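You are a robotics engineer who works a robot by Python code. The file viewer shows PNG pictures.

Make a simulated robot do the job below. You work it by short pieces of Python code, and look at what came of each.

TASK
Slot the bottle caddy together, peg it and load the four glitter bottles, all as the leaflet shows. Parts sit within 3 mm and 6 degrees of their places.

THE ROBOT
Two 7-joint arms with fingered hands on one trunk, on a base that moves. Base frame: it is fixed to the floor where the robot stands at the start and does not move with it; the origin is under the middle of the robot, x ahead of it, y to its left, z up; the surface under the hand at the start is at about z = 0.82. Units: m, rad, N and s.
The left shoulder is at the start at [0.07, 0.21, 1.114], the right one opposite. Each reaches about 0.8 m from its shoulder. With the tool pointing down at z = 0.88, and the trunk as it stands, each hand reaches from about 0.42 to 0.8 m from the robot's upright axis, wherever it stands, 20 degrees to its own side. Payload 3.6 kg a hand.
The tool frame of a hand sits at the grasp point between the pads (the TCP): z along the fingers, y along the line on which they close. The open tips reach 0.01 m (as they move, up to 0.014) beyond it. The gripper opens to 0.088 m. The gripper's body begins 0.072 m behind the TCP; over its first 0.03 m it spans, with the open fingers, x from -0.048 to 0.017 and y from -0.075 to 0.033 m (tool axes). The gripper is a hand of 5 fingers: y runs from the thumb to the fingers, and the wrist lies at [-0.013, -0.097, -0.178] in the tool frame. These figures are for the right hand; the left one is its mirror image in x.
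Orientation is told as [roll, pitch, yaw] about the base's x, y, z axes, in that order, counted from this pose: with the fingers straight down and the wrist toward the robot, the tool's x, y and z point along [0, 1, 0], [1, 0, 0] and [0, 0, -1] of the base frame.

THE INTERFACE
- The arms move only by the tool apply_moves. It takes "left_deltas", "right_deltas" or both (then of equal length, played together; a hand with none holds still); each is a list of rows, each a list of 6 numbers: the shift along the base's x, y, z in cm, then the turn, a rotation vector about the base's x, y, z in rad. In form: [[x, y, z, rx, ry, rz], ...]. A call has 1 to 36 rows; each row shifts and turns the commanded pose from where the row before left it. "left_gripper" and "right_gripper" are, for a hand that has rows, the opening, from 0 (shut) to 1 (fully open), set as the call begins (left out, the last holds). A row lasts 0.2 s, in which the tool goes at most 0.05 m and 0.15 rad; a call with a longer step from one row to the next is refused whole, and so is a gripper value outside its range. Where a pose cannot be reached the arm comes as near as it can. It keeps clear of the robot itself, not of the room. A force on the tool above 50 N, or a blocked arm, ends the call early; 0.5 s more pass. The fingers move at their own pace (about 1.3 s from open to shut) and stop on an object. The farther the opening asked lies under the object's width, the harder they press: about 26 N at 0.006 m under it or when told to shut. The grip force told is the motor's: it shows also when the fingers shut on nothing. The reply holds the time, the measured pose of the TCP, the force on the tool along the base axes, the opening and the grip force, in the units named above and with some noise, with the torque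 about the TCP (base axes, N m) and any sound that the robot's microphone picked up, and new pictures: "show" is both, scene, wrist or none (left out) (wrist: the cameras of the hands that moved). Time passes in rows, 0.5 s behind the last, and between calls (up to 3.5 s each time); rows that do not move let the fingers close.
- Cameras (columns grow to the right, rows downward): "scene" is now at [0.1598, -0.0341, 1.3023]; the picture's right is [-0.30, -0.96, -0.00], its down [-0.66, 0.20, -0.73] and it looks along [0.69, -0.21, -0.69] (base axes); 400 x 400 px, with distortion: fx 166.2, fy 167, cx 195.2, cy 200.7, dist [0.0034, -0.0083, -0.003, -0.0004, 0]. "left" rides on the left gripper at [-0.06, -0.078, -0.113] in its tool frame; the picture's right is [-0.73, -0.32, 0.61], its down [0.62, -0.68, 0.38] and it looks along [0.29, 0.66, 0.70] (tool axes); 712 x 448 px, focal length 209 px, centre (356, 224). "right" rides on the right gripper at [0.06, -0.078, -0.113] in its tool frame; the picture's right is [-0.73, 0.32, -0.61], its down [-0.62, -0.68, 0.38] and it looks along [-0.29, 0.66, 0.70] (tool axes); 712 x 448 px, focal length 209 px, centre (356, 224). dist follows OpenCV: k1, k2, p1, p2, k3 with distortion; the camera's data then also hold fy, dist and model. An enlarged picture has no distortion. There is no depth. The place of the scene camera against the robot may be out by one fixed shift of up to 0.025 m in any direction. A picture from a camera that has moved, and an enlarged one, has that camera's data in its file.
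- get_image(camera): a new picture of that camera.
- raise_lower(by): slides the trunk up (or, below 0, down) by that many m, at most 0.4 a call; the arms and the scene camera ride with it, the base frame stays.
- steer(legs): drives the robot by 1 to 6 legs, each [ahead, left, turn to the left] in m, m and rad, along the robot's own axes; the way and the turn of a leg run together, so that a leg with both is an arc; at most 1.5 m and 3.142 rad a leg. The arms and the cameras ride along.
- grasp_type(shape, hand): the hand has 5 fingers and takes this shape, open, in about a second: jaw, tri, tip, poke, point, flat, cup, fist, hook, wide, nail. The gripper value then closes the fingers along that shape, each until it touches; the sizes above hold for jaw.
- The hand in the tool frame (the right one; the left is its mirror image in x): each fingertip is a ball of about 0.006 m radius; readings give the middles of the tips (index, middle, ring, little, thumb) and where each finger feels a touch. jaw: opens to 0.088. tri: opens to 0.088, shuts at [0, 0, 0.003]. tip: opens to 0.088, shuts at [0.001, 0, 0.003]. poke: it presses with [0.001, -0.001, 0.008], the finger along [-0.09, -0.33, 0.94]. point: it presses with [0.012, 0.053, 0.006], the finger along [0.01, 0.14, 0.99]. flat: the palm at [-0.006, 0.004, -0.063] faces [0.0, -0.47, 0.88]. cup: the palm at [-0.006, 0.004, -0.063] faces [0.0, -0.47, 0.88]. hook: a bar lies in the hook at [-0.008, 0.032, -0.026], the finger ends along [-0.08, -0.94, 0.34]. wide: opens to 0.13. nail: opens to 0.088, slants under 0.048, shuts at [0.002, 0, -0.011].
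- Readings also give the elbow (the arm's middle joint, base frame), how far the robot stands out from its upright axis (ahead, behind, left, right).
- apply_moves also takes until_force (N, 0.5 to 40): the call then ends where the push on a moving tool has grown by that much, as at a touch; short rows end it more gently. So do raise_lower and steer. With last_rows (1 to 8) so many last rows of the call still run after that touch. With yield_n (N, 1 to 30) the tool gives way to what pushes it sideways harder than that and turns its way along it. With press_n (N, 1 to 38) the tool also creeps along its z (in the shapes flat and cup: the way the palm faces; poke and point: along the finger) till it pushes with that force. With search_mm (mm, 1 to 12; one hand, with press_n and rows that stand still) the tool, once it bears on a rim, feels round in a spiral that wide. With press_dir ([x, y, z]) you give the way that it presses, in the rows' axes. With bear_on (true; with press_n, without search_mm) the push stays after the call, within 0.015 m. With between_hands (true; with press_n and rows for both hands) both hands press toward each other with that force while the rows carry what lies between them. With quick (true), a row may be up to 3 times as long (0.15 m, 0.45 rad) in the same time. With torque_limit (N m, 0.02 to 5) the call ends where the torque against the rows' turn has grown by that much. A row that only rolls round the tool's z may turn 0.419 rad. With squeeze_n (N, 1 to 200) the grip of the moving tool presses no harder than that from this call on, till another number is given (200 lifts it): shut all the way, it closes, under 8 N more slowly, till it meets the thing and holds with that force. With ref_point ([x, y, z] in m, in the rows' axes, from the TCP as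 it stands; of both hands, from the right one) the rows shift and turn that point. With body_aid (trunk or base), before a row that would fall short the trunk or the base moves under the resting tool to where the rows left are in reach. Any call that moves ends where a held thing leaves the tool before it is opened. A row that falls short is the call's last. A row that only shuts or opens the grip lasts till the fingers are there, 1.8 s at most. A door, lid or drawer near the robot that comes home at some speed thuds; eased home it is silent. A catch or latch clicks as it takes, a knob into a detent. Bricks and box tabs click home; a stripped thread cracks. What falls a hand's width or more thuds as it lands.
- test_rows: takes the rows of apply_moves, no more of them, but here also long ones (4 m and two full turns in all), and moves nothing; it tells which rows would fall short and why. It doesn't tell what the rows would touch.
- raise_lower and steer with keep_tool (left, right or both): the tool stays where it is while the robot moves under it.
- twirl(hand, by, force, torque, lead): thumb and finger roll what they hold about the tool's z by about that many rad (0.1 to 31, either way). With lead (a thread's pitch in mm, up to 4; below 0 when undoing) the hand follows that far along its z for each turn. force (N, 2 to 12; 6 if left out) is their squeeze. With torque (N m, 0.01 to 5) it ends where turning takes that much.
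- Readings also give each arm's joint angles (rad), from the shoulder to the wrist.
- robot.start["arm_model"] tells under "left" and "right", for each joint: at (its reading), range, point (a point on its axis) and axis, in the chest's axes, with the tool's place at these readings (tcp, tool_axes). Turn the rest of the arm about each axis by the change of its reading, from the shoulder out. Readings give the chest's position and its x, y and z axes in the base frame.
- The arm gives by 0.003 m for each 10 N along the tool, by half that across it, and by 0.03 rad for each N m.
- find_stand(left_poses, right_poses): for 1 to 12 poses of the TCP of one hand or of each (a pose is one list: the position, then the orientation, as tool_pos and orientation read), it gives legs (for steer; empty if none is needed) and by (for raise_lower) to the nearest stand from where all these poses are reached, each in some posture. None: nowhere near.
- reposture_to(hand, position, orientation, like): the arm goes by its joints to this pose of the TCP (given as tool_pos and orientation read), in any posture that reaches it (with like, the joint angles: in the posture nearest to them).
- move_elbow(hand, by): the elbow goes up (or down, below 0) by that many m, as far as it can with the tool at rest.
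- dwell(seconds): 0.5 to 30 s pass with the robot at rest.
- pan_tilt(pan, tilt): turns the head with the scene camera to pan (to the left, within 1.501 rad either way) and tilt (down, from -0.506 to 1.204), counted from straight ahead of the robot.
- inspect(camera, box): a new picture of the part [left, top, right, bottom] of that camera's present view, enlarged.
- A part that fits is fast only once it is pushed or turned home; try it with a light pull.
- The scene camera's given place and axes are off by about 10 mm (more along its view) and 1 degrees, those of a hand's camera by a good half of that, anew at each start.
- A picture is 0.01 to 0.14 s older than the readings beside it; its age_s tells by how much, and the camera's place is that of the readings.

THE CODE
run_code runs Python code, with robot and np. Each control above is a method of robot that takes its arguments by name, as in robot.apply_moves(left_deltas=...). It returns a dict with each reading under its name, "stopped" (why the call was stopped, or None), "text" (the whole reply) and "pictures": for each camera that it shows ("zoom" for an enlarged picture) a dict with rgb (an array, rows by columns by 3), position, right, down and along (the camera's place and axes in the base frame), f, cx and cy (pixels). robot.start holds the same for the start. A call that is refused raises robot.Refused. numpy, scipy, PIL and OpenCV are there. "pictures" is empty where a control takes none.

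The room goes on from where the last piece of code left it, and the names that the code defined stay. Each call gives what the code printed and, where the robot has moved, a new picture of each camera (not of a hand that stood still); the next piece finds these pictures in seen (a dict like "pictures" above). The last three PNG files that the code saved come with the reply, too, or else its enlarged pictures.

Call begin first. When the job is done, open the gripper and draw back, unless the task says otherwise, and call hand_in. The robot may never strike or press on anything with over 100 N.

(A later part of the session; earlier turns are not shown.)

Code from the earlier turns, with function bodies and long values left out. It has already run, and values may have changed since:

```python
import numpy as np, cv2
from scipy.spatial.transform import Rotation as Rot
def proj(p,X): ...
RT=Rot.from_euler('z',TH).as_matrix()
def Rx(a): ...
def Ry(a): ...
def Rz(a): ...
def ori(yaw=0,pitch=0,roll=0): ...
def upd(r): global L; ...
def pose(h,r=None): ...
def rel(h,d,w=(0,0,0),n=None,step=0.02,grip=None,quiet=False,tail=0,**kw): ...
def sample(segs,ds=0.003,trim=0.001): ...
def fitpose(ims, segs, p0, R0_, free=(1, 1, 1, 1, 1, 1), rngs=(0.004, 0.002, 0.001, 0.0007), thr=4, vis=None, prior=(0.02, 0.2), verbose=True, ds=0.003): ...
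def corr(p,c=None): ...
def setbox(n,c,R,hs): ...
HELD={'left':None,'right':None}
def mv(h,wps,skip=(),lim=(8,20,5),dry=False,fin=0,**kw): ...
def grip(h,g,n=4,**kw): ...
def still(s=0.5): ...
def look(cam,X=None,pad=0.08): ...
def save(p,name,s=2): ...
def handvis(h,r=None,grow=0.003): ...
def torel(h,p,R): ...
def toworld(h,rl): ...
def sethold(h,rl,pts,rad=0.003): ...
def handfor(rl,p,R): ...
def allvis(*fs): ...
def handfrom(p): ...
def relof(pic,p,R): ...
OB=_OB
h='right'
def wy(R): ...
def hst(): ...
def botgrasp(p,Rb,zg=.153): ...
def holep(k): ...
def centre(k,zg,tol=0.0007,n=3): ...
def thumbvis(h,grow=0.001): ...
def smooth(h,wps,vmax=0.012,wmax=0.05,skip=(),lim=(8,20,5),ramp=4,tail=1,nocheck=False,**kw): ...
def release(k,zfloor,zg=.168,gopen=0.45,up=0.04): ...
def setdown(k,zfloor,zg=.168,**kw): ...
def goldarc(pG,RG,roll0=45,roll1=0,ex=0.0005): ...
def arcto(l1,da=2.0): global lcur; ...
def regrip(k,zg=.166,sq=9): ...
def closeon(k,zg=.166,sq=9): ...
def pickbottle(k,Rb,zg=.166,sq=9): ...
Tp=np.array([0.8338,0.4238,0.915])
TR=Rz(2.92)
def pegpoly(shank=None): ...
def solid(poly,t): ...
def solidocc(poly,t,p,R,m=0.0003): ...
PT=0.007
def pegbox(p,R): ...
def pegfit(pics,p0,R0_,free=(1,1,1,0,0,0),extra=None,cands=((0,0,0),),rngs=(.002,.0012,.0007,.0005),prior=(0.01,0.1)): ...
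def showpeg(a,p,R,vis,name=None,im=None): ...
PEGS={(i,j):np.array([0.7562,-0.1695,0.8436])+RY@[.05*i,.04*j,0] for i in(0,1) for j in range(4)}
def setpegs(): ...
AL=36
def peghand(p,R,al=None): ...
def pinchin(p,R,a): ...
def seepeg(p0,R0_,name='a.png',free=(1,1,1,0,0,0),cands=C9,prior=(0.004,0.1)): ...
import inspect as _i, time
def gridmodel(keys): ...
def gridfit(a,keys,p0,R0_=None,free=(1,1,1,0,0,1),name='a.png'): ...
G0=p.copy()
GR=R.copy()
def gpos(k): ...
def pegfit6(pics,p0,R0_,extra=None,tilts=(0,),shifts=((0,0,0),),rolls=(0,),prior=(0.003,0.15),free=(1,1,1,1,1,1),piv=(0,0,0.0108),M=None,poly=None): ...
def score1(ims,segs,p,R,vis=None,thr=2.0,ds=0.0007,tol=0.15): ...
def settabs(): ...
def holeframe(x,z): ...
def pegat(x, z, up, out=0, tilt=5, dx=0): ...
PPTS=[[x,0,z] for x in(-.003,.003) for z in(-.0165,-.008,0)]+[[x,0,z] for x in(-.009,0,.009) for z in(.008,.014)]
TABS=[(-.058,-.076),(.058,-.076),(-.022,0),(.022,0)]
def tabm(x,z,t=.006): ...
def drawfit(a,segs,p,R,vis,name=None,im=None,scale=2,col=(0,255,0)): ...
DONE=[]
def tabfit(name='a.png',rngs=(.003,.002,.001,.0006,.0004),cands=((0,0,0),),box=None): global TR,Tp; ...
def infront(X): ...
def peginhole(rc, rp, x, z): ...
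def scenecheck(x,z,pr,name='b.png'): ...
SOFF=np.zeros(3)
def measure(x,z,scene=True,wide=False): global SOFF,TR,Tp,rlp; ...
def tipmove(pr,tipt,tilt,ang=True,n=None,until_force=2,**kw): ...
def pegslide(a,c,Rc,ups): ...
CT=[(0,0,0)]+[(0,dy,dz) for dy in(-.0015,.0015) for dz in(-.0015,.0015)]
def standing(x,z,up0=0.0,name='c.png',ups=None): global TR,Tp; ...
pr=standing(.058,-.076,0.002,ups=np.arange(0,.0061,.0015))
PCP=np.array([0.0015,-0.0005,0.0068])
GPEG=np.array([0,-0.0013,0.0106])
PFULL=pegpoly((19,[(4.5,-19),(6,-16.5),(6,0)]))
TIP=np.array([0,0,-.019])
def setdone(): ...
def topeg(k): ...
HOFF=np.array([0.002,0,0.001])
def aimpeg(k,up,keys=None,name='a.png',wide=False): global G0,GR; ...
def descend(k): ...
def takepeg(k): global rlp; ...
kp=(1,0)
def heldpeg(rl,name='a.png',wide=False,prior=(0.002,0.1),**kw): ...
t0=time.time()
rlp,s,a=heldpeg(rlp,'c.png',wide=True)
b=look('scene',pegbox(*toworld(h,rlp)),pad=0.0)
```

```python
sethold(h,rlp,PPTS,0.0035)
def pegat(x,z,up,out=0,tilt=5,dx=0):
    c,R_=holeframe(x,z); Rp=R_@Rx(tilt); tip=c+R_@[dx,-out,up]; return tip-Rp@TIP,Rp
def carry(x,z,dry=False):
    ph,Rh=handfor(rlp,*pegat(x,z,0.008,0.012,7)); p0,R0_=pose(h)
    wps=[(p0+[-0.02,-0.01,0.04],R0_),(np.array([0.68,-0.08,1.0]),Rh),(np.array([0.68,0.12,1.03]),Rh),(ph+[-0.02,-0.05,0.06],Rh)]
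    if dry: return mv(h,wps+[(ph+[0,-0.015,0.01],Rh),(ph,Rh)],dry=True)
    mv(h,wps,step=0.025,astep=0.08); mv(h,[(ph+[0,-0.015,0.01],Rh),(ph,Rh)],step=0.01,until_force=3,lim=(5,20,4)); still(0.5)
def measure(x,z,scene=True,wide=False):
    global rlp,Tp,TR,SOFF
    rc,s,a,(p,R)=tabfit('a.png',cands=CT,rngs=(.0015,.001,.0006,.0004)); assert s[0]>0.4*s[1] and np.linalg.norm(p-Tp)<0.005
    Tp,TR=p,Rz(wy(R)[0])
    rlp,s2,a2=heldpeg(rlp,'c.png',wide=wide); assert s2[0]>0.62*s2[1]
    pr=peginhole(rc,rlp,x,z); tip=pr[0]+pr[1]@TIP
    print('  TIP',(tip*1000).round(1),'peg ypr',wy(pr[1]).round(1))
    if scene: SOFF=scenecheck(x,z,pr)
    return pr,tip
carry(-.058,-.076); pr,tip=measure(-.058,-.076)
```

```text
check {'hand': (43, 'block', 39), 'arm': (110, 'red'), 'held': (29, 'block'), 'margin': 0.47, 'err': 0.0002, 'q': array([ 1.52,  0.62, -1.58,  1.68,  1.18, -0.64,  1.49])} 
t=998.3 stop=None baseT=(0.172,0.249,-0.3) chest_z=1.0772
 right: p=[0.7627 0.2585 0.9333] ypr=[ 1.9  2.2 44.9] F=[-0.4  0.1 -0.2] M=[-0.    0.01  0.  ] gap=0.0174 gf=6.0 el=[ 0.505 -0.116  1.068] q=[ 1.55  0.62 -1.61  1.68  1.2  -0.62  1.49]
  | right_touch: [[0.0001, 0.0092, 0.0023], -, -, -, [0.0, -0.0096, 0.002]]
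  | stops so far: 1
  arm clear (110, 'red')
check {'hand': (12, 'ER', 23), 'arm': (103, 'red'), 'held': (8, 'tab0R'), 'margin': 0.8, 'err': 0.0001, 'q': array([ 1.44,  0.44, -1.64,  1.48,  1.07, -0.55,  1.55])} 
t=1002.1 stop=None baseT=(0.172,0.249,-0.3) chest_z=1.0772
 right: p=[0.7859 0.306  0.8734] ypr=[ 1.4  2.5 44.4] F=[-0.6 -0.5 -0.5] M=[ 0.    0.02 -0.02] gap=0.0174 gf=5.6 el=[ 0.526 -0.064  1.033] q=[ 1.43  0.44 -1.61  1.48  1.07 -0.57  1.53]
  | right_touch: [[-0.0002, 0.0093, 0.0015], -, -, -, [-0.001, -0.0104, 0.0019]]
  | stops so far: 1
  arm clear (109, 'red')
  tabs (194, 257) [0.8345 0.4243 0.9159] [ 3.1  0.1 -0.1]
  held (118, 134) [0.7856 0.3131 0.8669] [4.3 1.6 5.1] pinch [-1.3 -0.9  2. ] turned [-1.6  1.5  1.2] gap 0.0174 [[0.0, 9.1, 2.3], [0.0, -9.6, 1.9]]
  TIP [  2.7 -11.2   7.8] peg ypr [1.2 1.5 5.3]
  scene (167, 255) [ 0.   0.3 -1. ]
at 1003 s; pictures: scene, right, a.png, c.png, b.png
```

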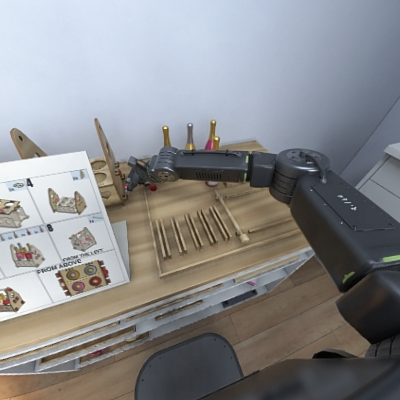

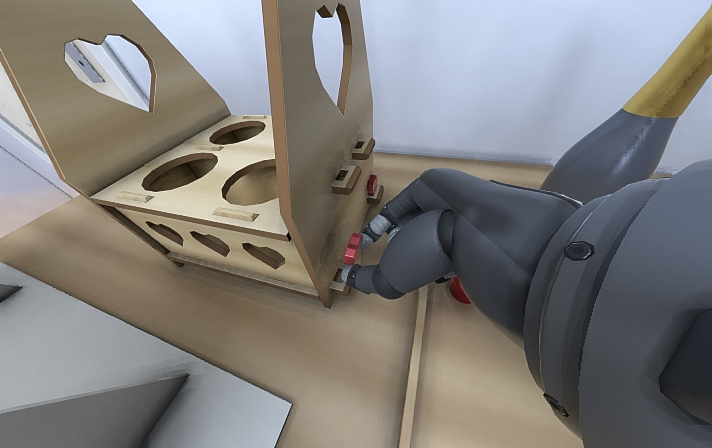

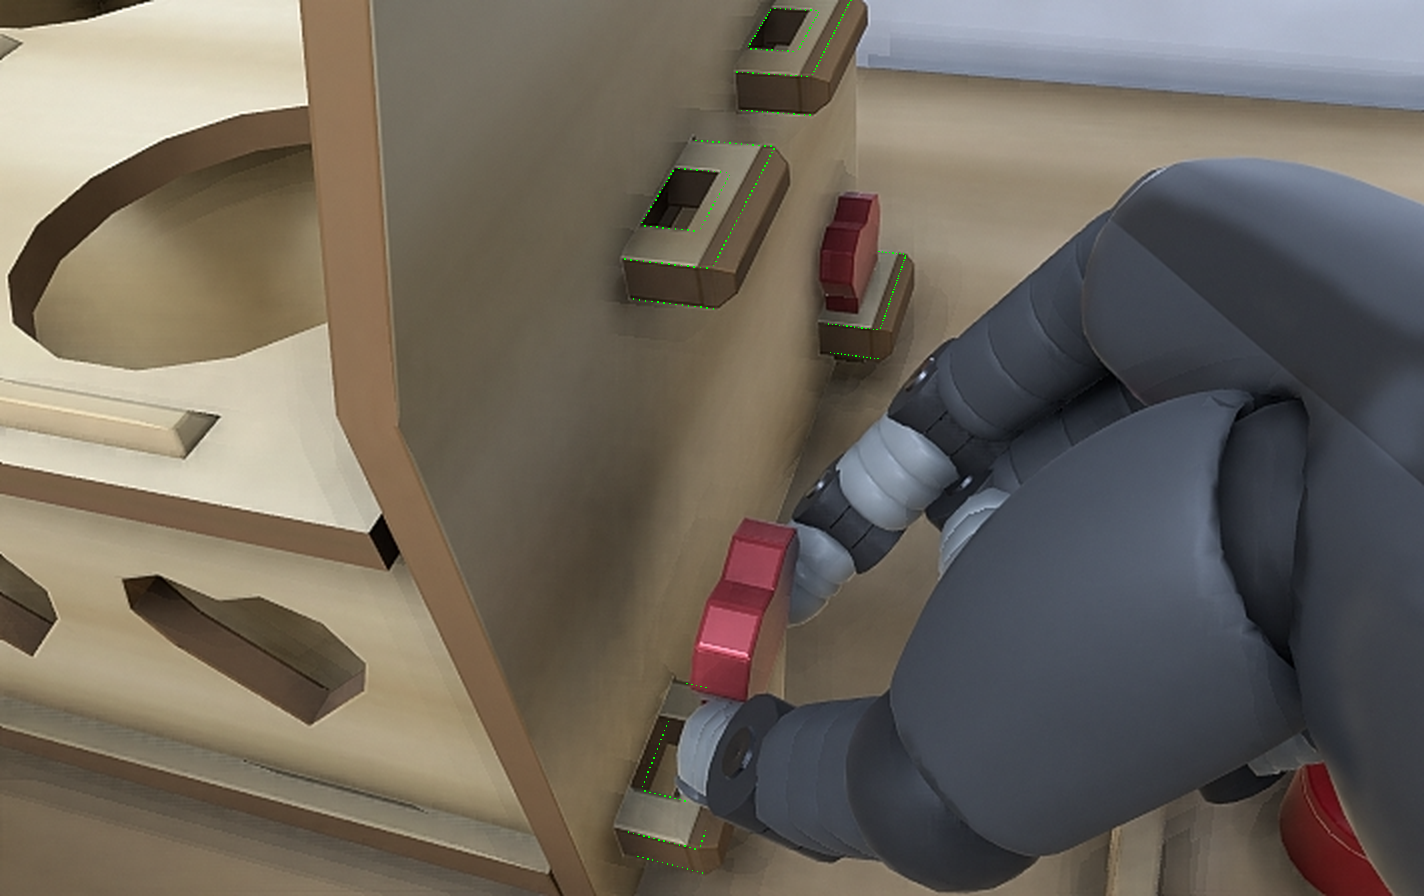

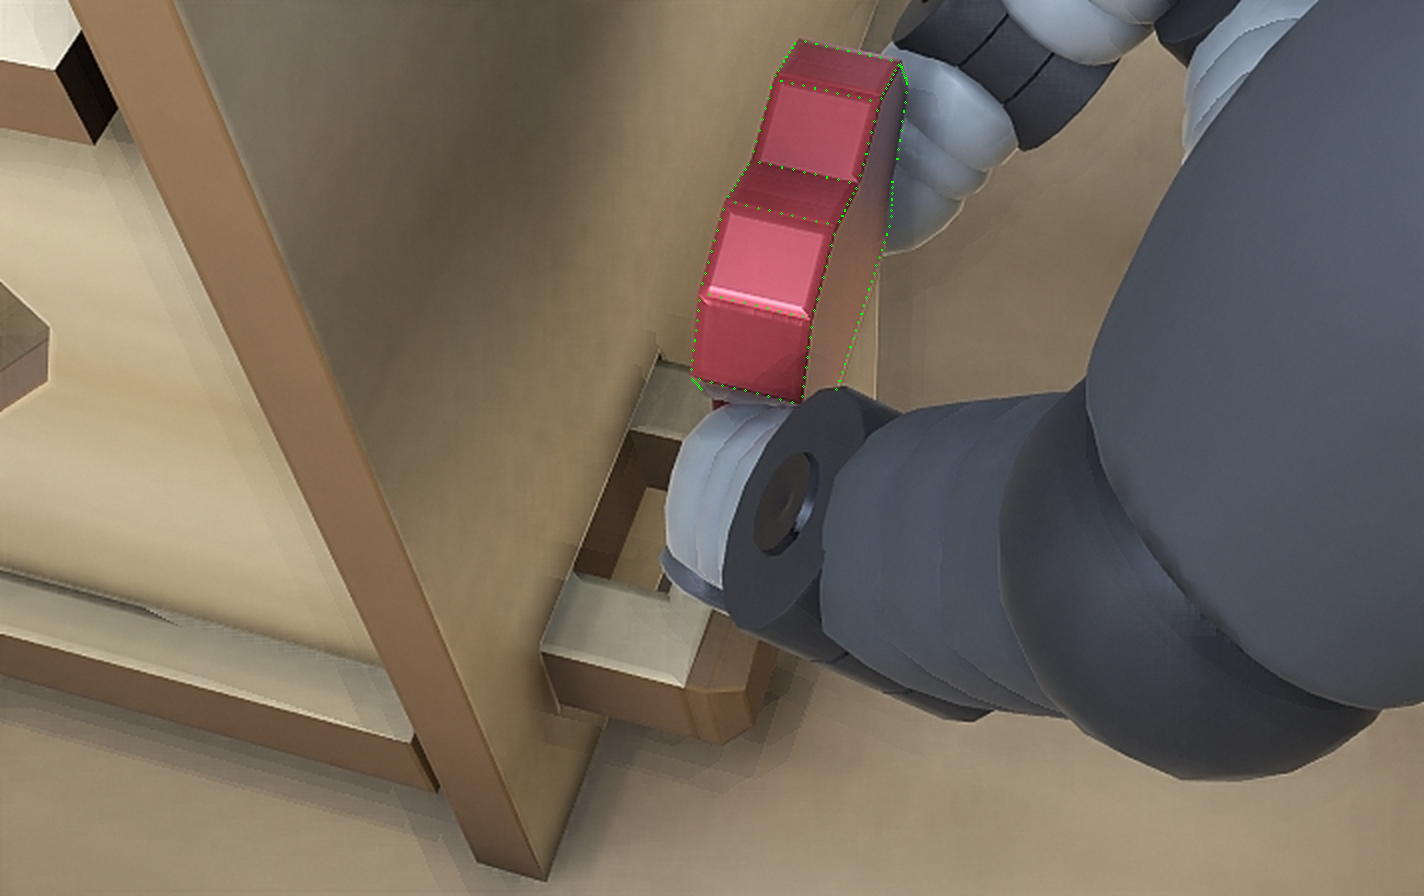

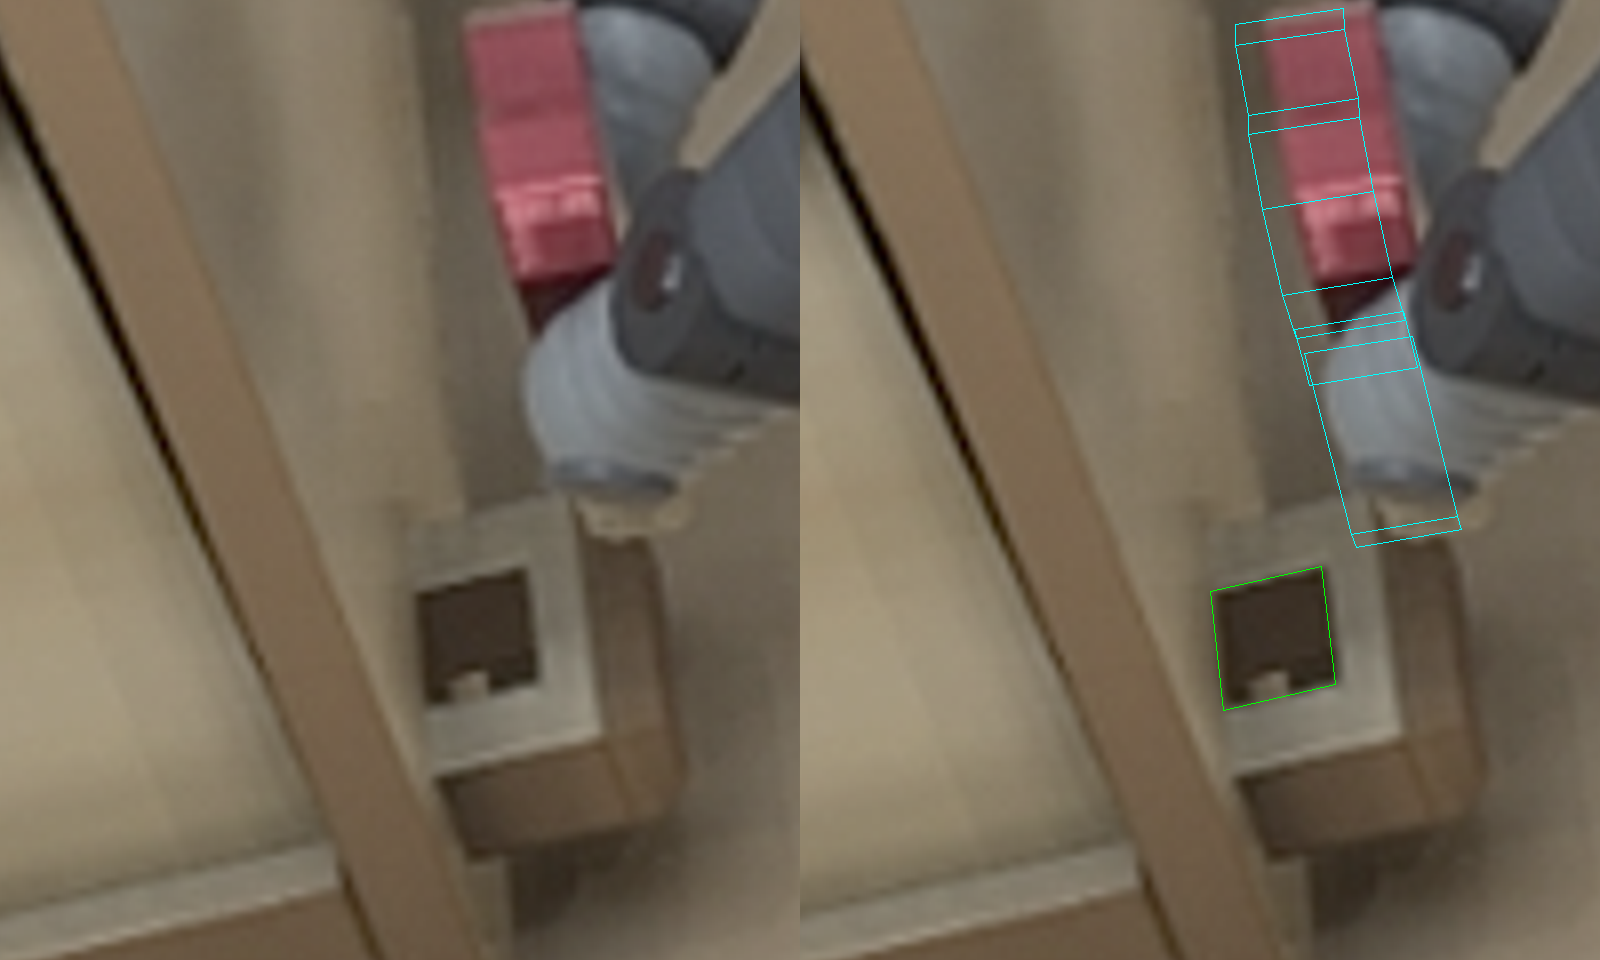

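```python
def tabpol(x,z,hole=True):
    # edges with the direction of their bright side
    E=[([x-.013,-.094,z],[x-.013,-.103,z],[1,0,0]),([x-.013,-.103,z],[x+.013,-.103,z],[0,1,0])]
    if hole: E+=[([x-.0063,-.0991,z],[x+.0063,-.0991,z],[0,-1,0]),([x+.0063,-.0991,z],[x+.0063,-.094,z],[1,0,0]),([x-.0063,-.0991,z],[x-.0063,-.094,z],[-1,0,0])]
    return E
def polsearch(a,p,R,vis,rng=(.004,.004,.004),step=.0005,eps=.0005):
    E=sum([tabpol(x,z,(x,z) not in DONE) for x,z in TABS],[]); X=[];N=[]
    for a_,b_,n_ in E:
        P,_=sample([(np.array(a_),np.array(b_))],0.002,0.0007); X+=list(P); N+=[n_]*len(P)
    X=p+np.array(X)@R.T; N=np.array(N,float)@R.T; pc=corr(a); H_,W_=a['rgb'].shape[:2]
    q=proj(pc,X@RT.T); ok=((X@RT.T-pc['position'])@pc['along']>0.02)&(q[:,0]>8)&(q[:,0]<W_-8)&(q[:,1]>8)&(q[:,1]<H_-8)
    if vis is not None: ok&=vis(pc,X)
    X,N=X[ok],N[ok]; G=np.log(cv2.GaussianBlur(a['rgb'][...,1].astype(np.float32),(0,0),1.0)+15)
    D=np.array(np.meshgrid(*[np.arange(-r,r+1e-9,step) for r in rng],indexing='ij')).reshape(3,-1).T@R.T
    def I(Y):
        q=proj(pc,(Y[None]+D[:,None]).reshape(-1,3)@RT.T).reshape(len(D),-1,2).astype(np.float32)
        return cv2.remap(G,np.ascontiguousarray(q[...,0]),np.ascontiguousarray(q[...,1]),cv2.INTER_LINEAR,borderMode=cv2.BORDER_REPLICATE)
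    sc=np.clip(I(X+N*eps)-I(X-N*eps),-.3,.45).mean(1)-0.002*(np.linalg.norm(D,axis=1)*1000)**2/4; i=sc.argmax(); return p+D[i],float(sc[i])
def tabM():
    M=[]
    for x,z in TABS:
        t=.008 if z<0 else .006
        M+=[(np.array(a_),np.array(b_)) for a_,b_,_ in tabpol(x,z,(x,z) not in DONE)]+[(np.array([x+.013,-.094,z]),np.array([x+.013,-.103,z])),(np.array([x-.013,-.094,z-t]),np.array([x-.013,-.103,z-t]))]
    return M
def tabfit(name='a.png',box=None,**kw):
    a=look(h,box if box is not None else np.vstack([pegbox(*toworld(h,(PCP,np.eye(3)))),[Tp+TR@[x+dx,y,z+dz] for x,z in TABS for dx in(-.016,.016) for y in(-.09,-.11) for dz in(-.008,.003) if infront(Tp+TR@[x+dx,y,z+dz])]]),pad=0.02)
    occ=[solidocc(PFULL,PT,Tp+TR@[x,-.0953,z],TR,m=-0.0005) for x,z in DONE]+([solidocc(PFULL,PT,*toworld(h,rlp),m=-0.001)] if HELD[h] is not None else [])
    hv=allvis(handvis(h,grow=0.0),thumbvis(h,grow=0.001),*occ); M=tabM()
    p,sc=polsearch(a,Tp,TR,hv)
    p,R=fitpose([a],M,p,TR,vis=hv,thr=2.5,verbose=False,ds=0.001,rngs=(.0007,.0005),free=(1,1,1,0,0,1),prior=(0.001,0.01))
    p,R=fitpose([a],M,p,R,vis=hv,thr=2.5,verbose=False,ds=0.001,rngs=(.0005,.0004),prior=(0.001,0.005))
    s=score1([a],M,p,R,hv,ds=0.001,tol=0.3)
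    if name: drawfit(a,M,p,R,hv,name)
    print('  tabs',s,round(sc,2),p.round(4),wy(R).round(1)); return relof(a,p,R),s,a,(p,R)
pr,tip=measure(-.058,-.076)
```

```text
tabs (180, 184) 0.39 [0.8346 0.4262 0.9159] [ 3.1  0.1 -0.1]
  held (102, 134) [0.7854 0.3131 0.867 ] [4.6 2.6 5.1] pinch [-1.1 -0.9  1.8] turned [-0.   1.   0.1] gap 0.0174 [[0.0, 9.1, 2.3], [0.0, -9.6, 1.9]]
  TIP [  2.  -13.3   8. ] peg ypr [1.5 2.5 5.2]
  scene (159, 255) [ 0.  -1.6 -1. ]
at 1003 s; pictures: a.png, c.png, b.png
```

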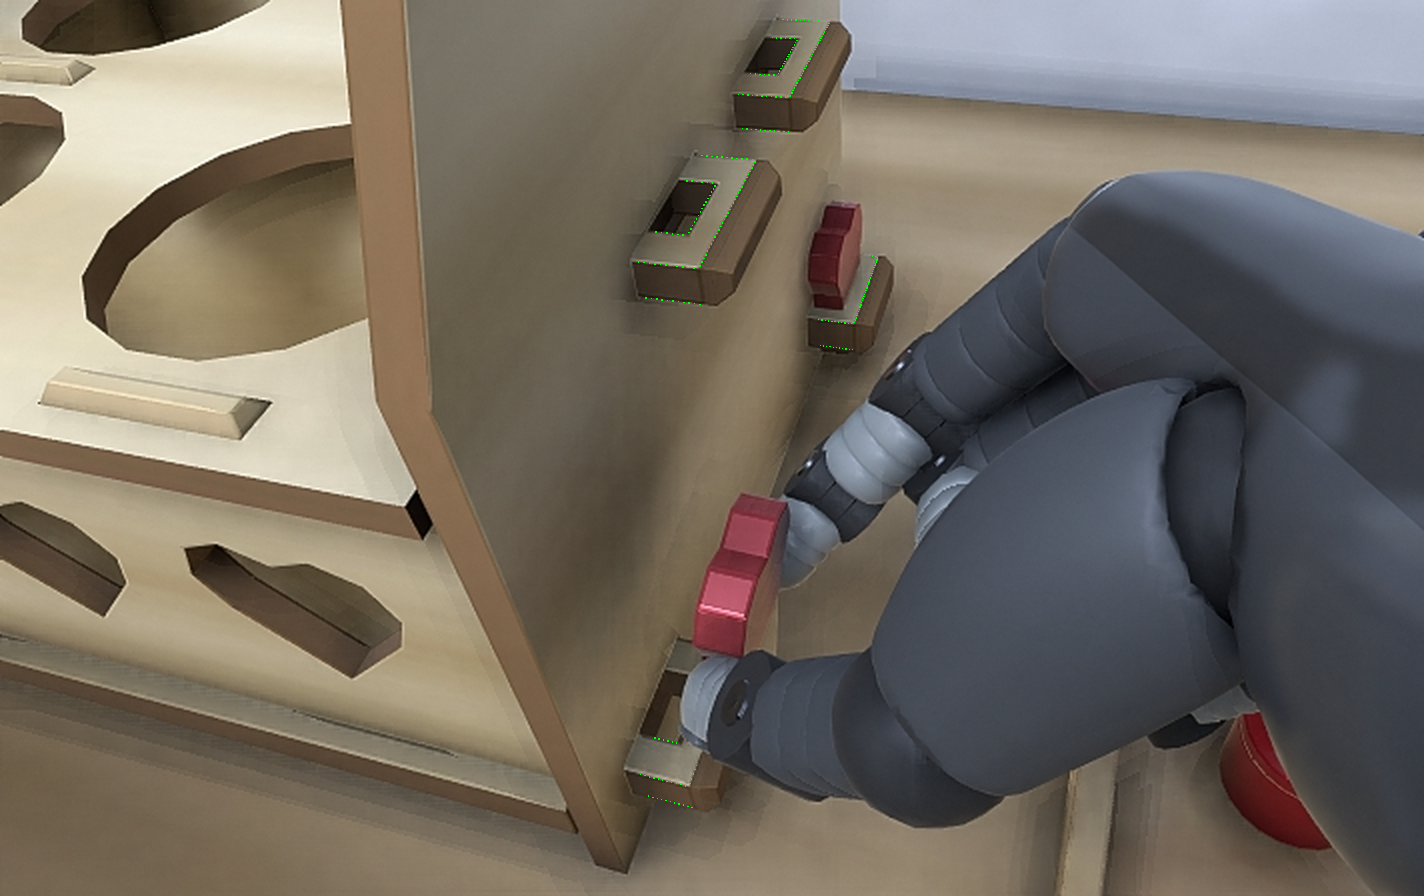

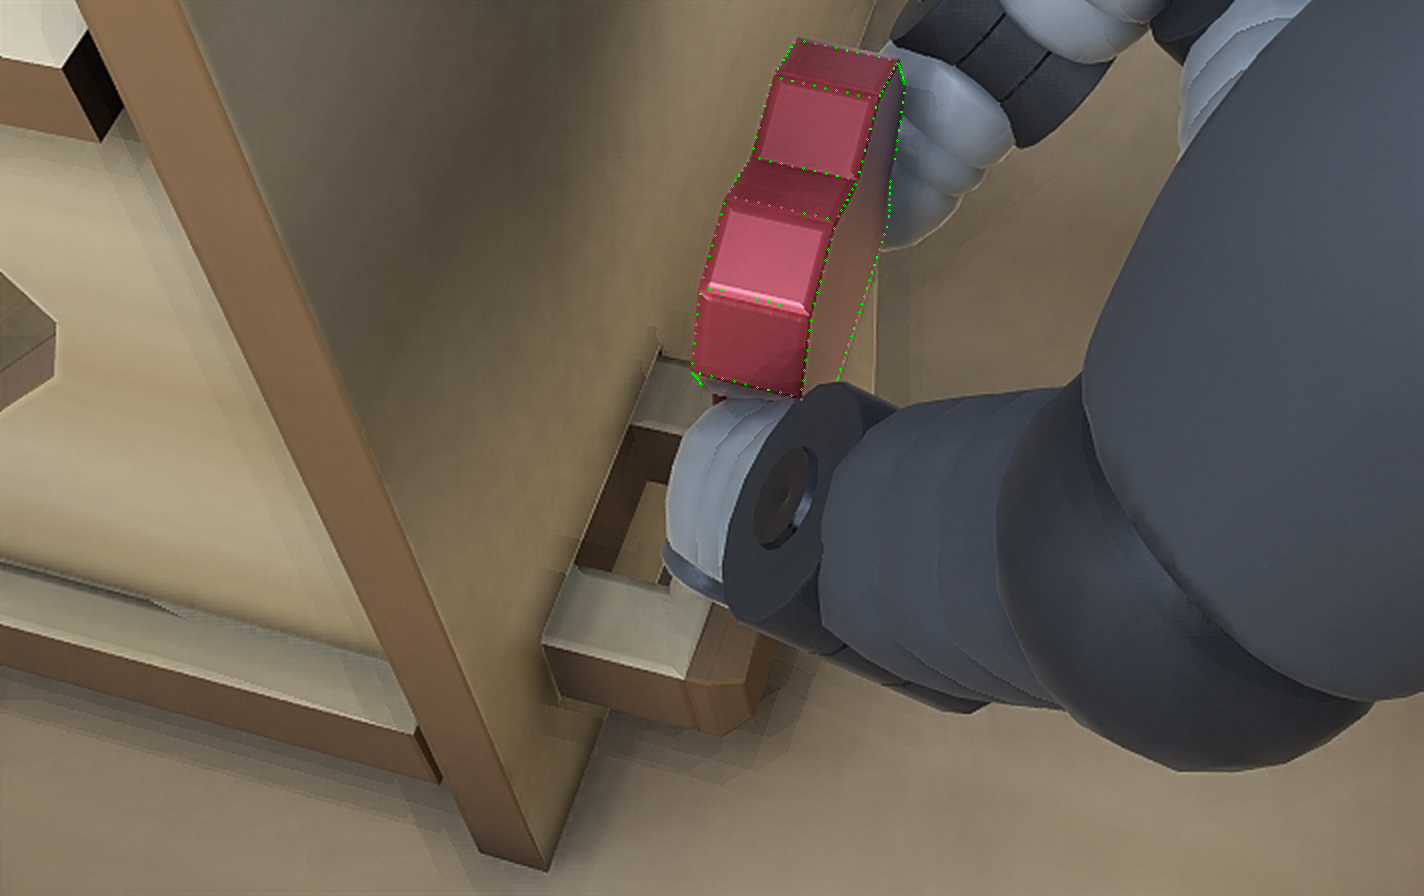

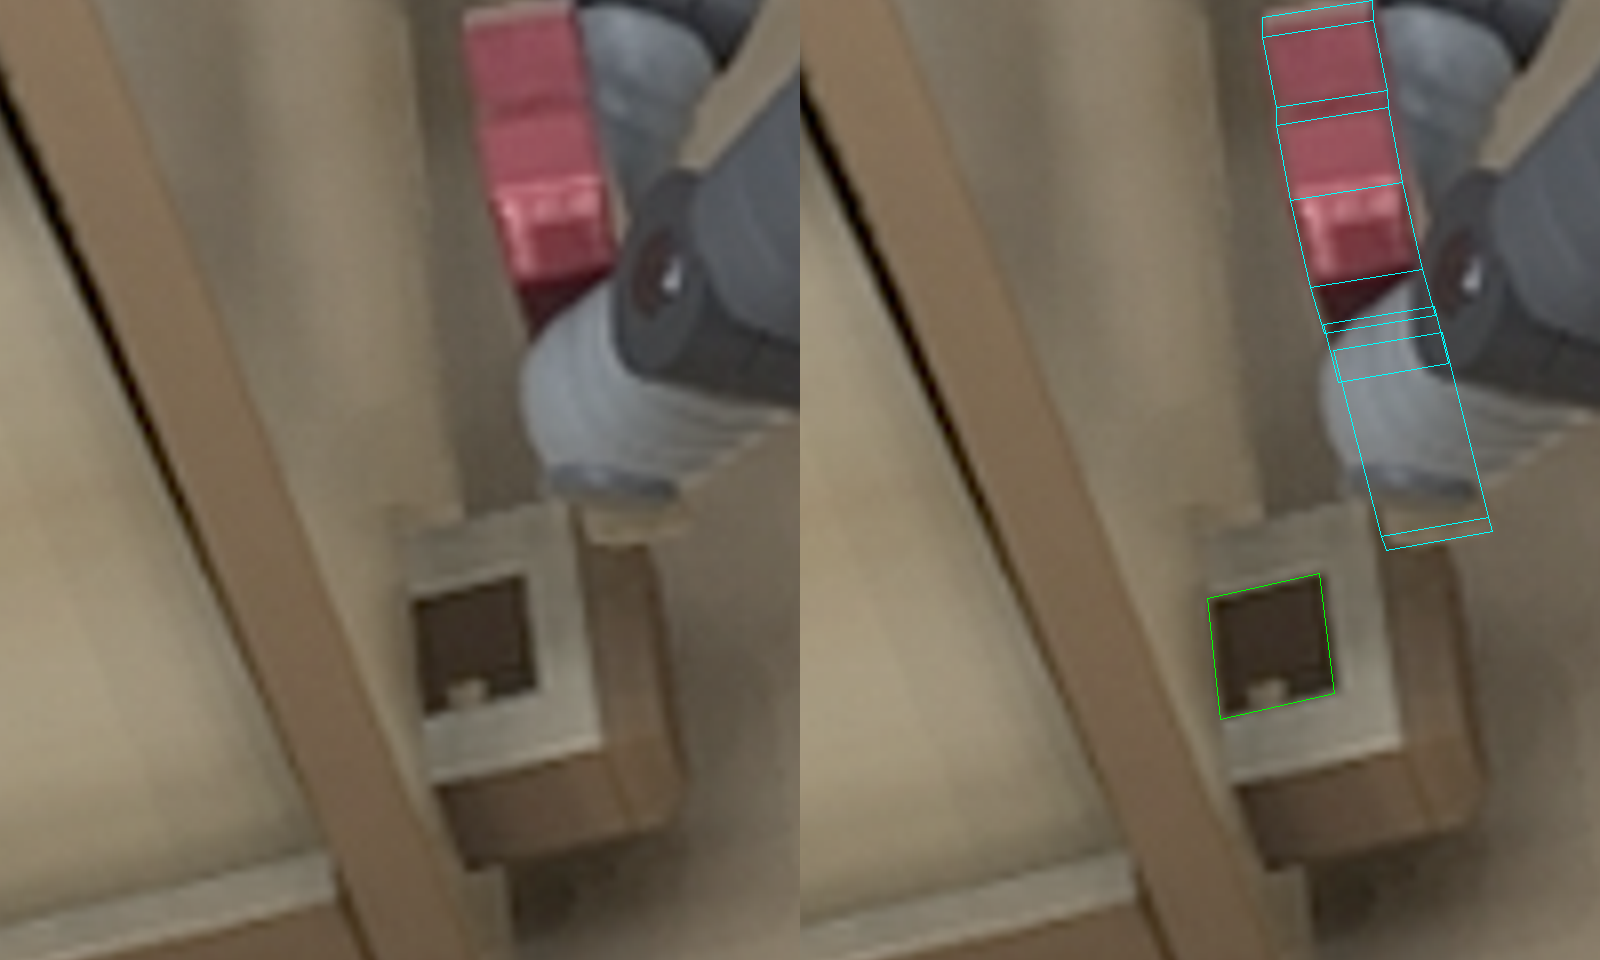

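```python
def enter(x,z,pr,tilt=5.5):
    tipmove(pr,[0,-0.0012,0.0035],tilt); pr,tip=measure(x,z,scene=False)
    if abs(tip[0])>0.003 or abs(tip[1]+0.0012)>0.0025: raise RuntimeError('off')
    pr=tipmove(pr,[0,-0.0005,0.0015],tilt)
    if L['stopped']: raise RuntimeError('touch')
    pr=tipmove(pr,[0,-0.0001,-0.005],tilt,n=6)
    return measure(x,z)
pr,tip=enter(-.058,-.076,pr)
```

```text
hand [0.7815 0.3183 0.8692] [ 0.1 -0.2 44.9] F [-0.16 -0.01 -0.39] 
  tabs (164, 166) 0.39 [0.8337 0.4264 0.9171] [ 3.  0. -0.]
  held (108, 131) [0.7799 0.3251 0.8635] [3.  0.  5.8] pinch [-0.3 -0.7  0.9] turned [ 0.3  0.2 -0.2] gap 0.0174 [[0.3, 9.9, 1.8], [0.0, -10.2, 2.5]]
  TIP [-1.1 -1.   3.4] peg ypr [-0.   0.   5.8]
  hand [0.7819 0.3176 0.8668] [ 0.1  0.  44.3] F [-0.08  0.38 -0.12] 
  hand [0.7818 0.3185 0.863 ] [ 0.1  0.  44.3] F [-0.25  0.32 -0.4 ] stopped in row 6 (right hand): the force on the tool changed by as much as was asked; the commanded pose now lies on the row's line, as far along as the tool got
  tabs (168, 169) 0.39 [0.835  0.4257 0.9165] [ 3.1 -0.  -0. ]
  held (96, 129) [0.7823 0.325  0.857 ] [3.  0.1 7.1] pinch [-0.7 -0.7  0.8] turned [ 1.9 -0.2  0. ] gap 0.0175 [[-0.4, 10.2, 3.3], [-0.5, -9.7, 1.9]]
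  TIP [-0.1 -0.  -2.4] peg ypr [-0.   0.1  7.2]
  scene (128, 255) [ 0.  -1.1 -2. ]
at 1007 s; pictures: scene, right, a.png, c.png, b.png
```

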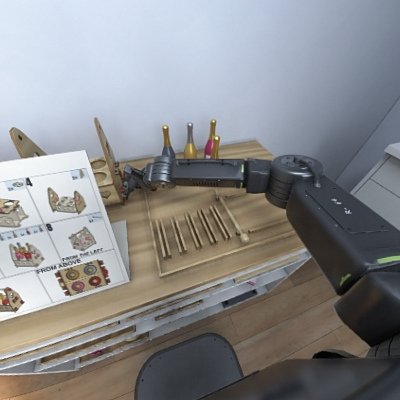

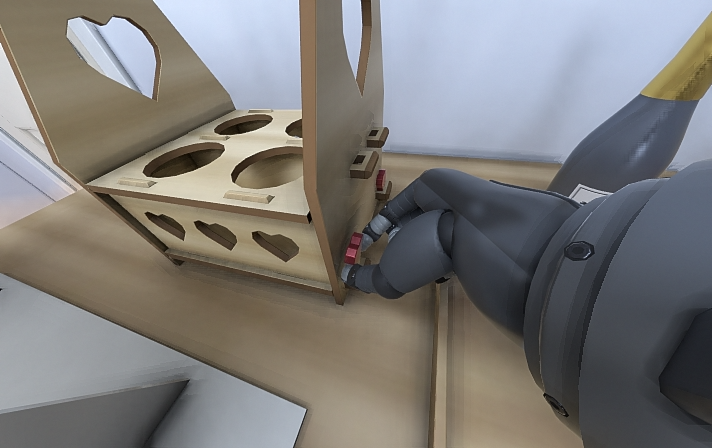

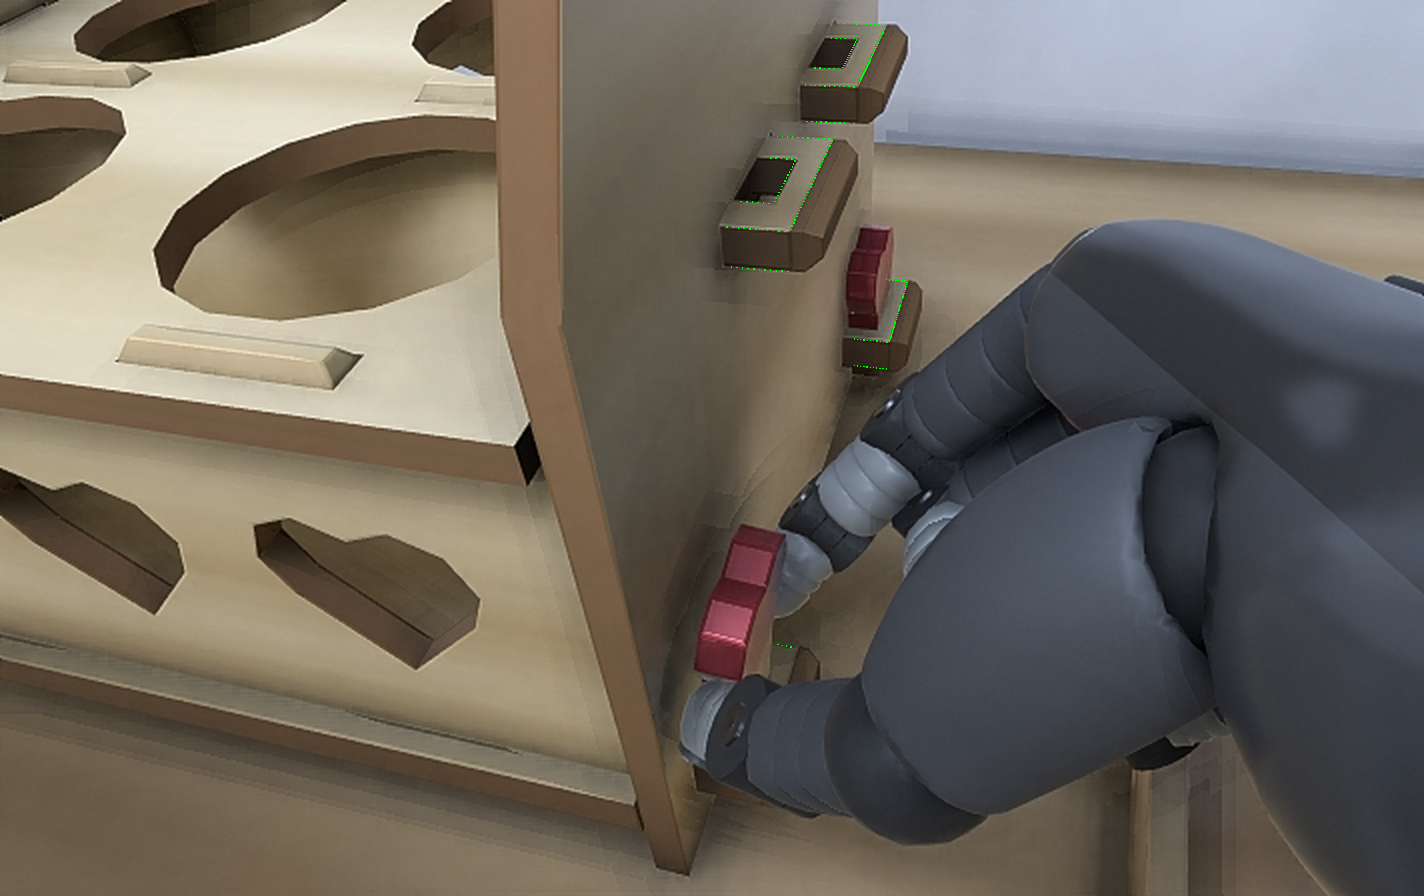

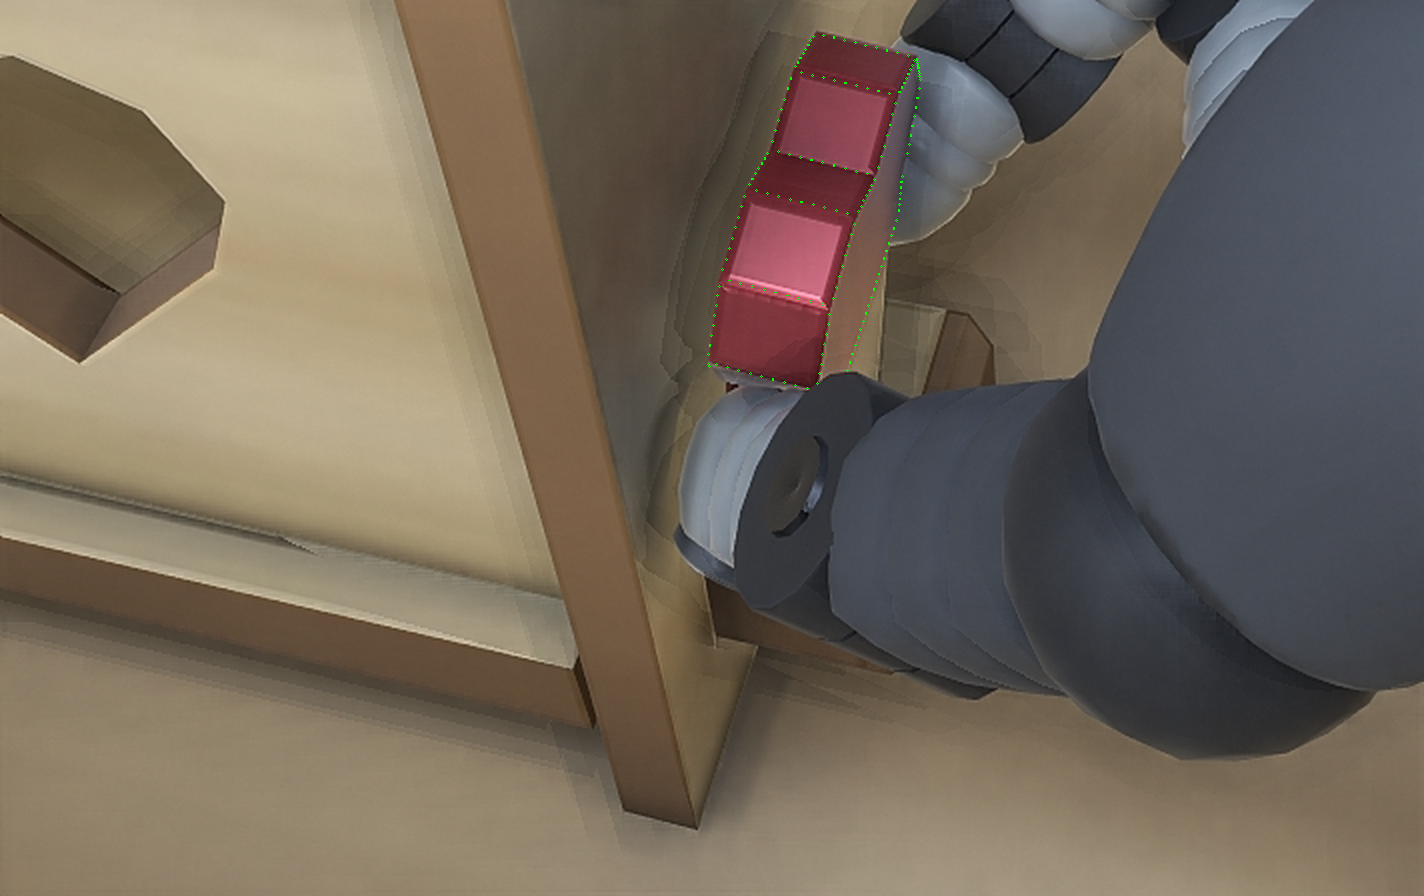

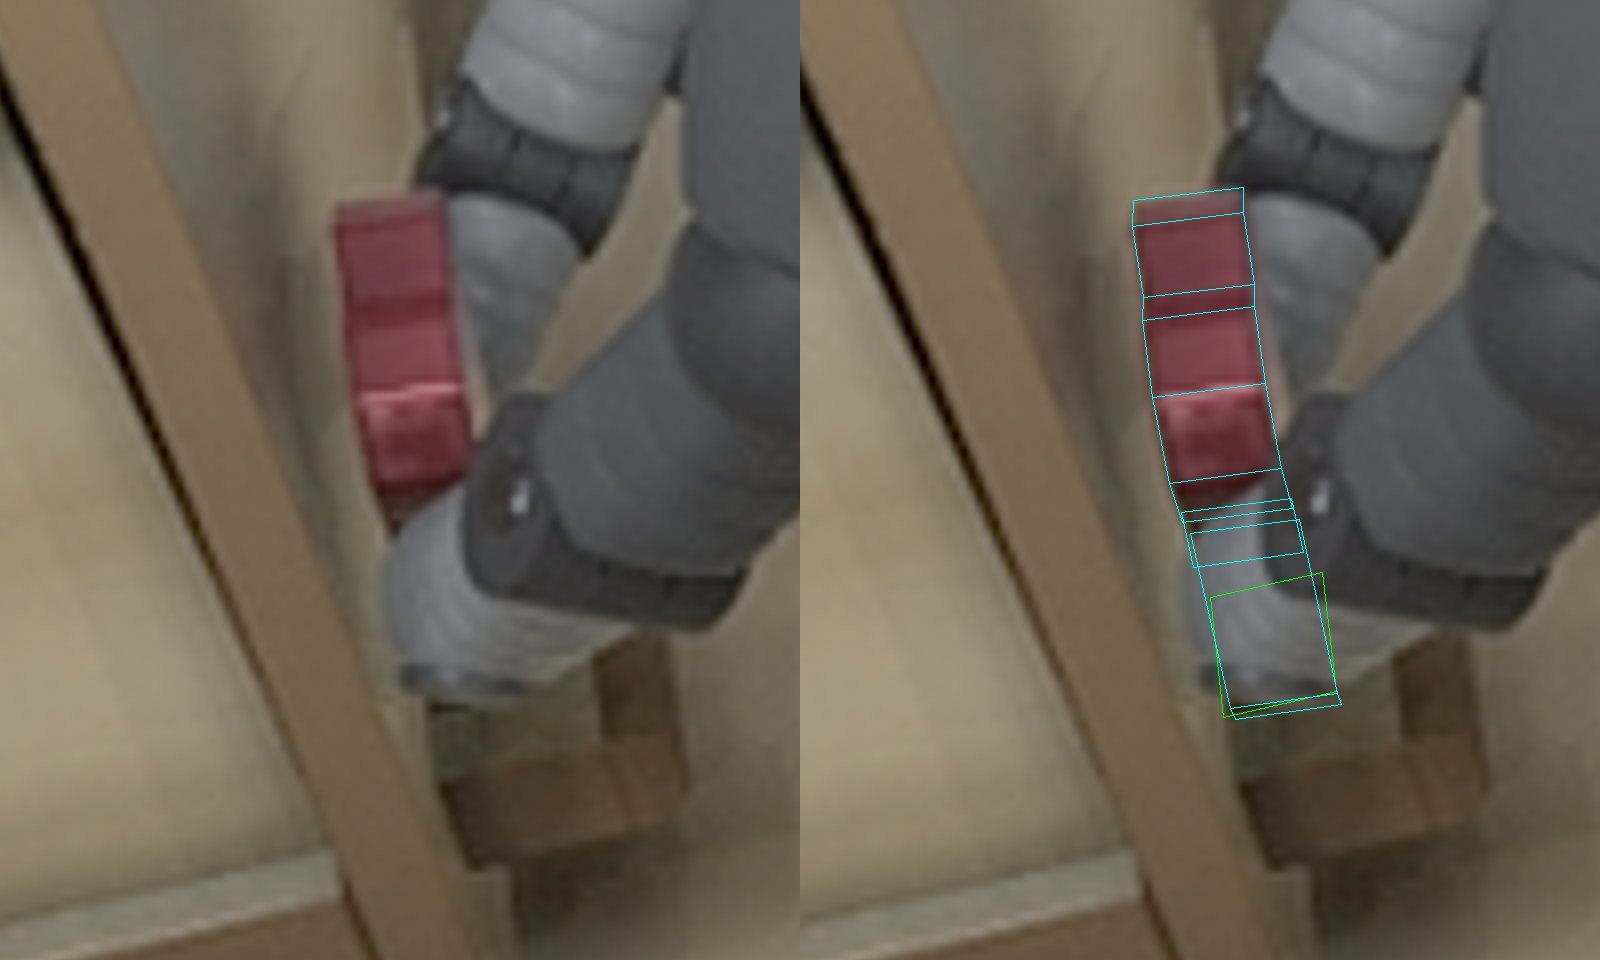

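```python
rel(h,TR@[0,0.0012,-0.009],n=10,tail=3,until_force=4,quiet=True); hst()
pr,tip=measure(-.058,-.076)
```

```text
hand [0.7819 0.3196 0.8536] [ 0.1  0.  44.3] F [0.84 0.22 1.33] 
  tabs (171, 173) 0.38 [0.8345 0.4263 0.9164] [ 3.   0.1 -0. ]
  held (111, 131) [0.7811 0.3264 0.8498] [3.  0.4 6.7] pinch [-0.7 -0.9  0.5] turned [-0.5  0.2 -0.1] gap 0.0175 [[0.8, 10.2, 3.1], [-0.2, -9.5, 1.8]]
  TIP [-0.5  0.5 -9.7] peg ypr [-0.   0.3  6.7]
  scene (118, 255) [ 0.  -1.9 -1.5]
at 1010 s; pictures: scene, right, a.png, c.png, b.png
```

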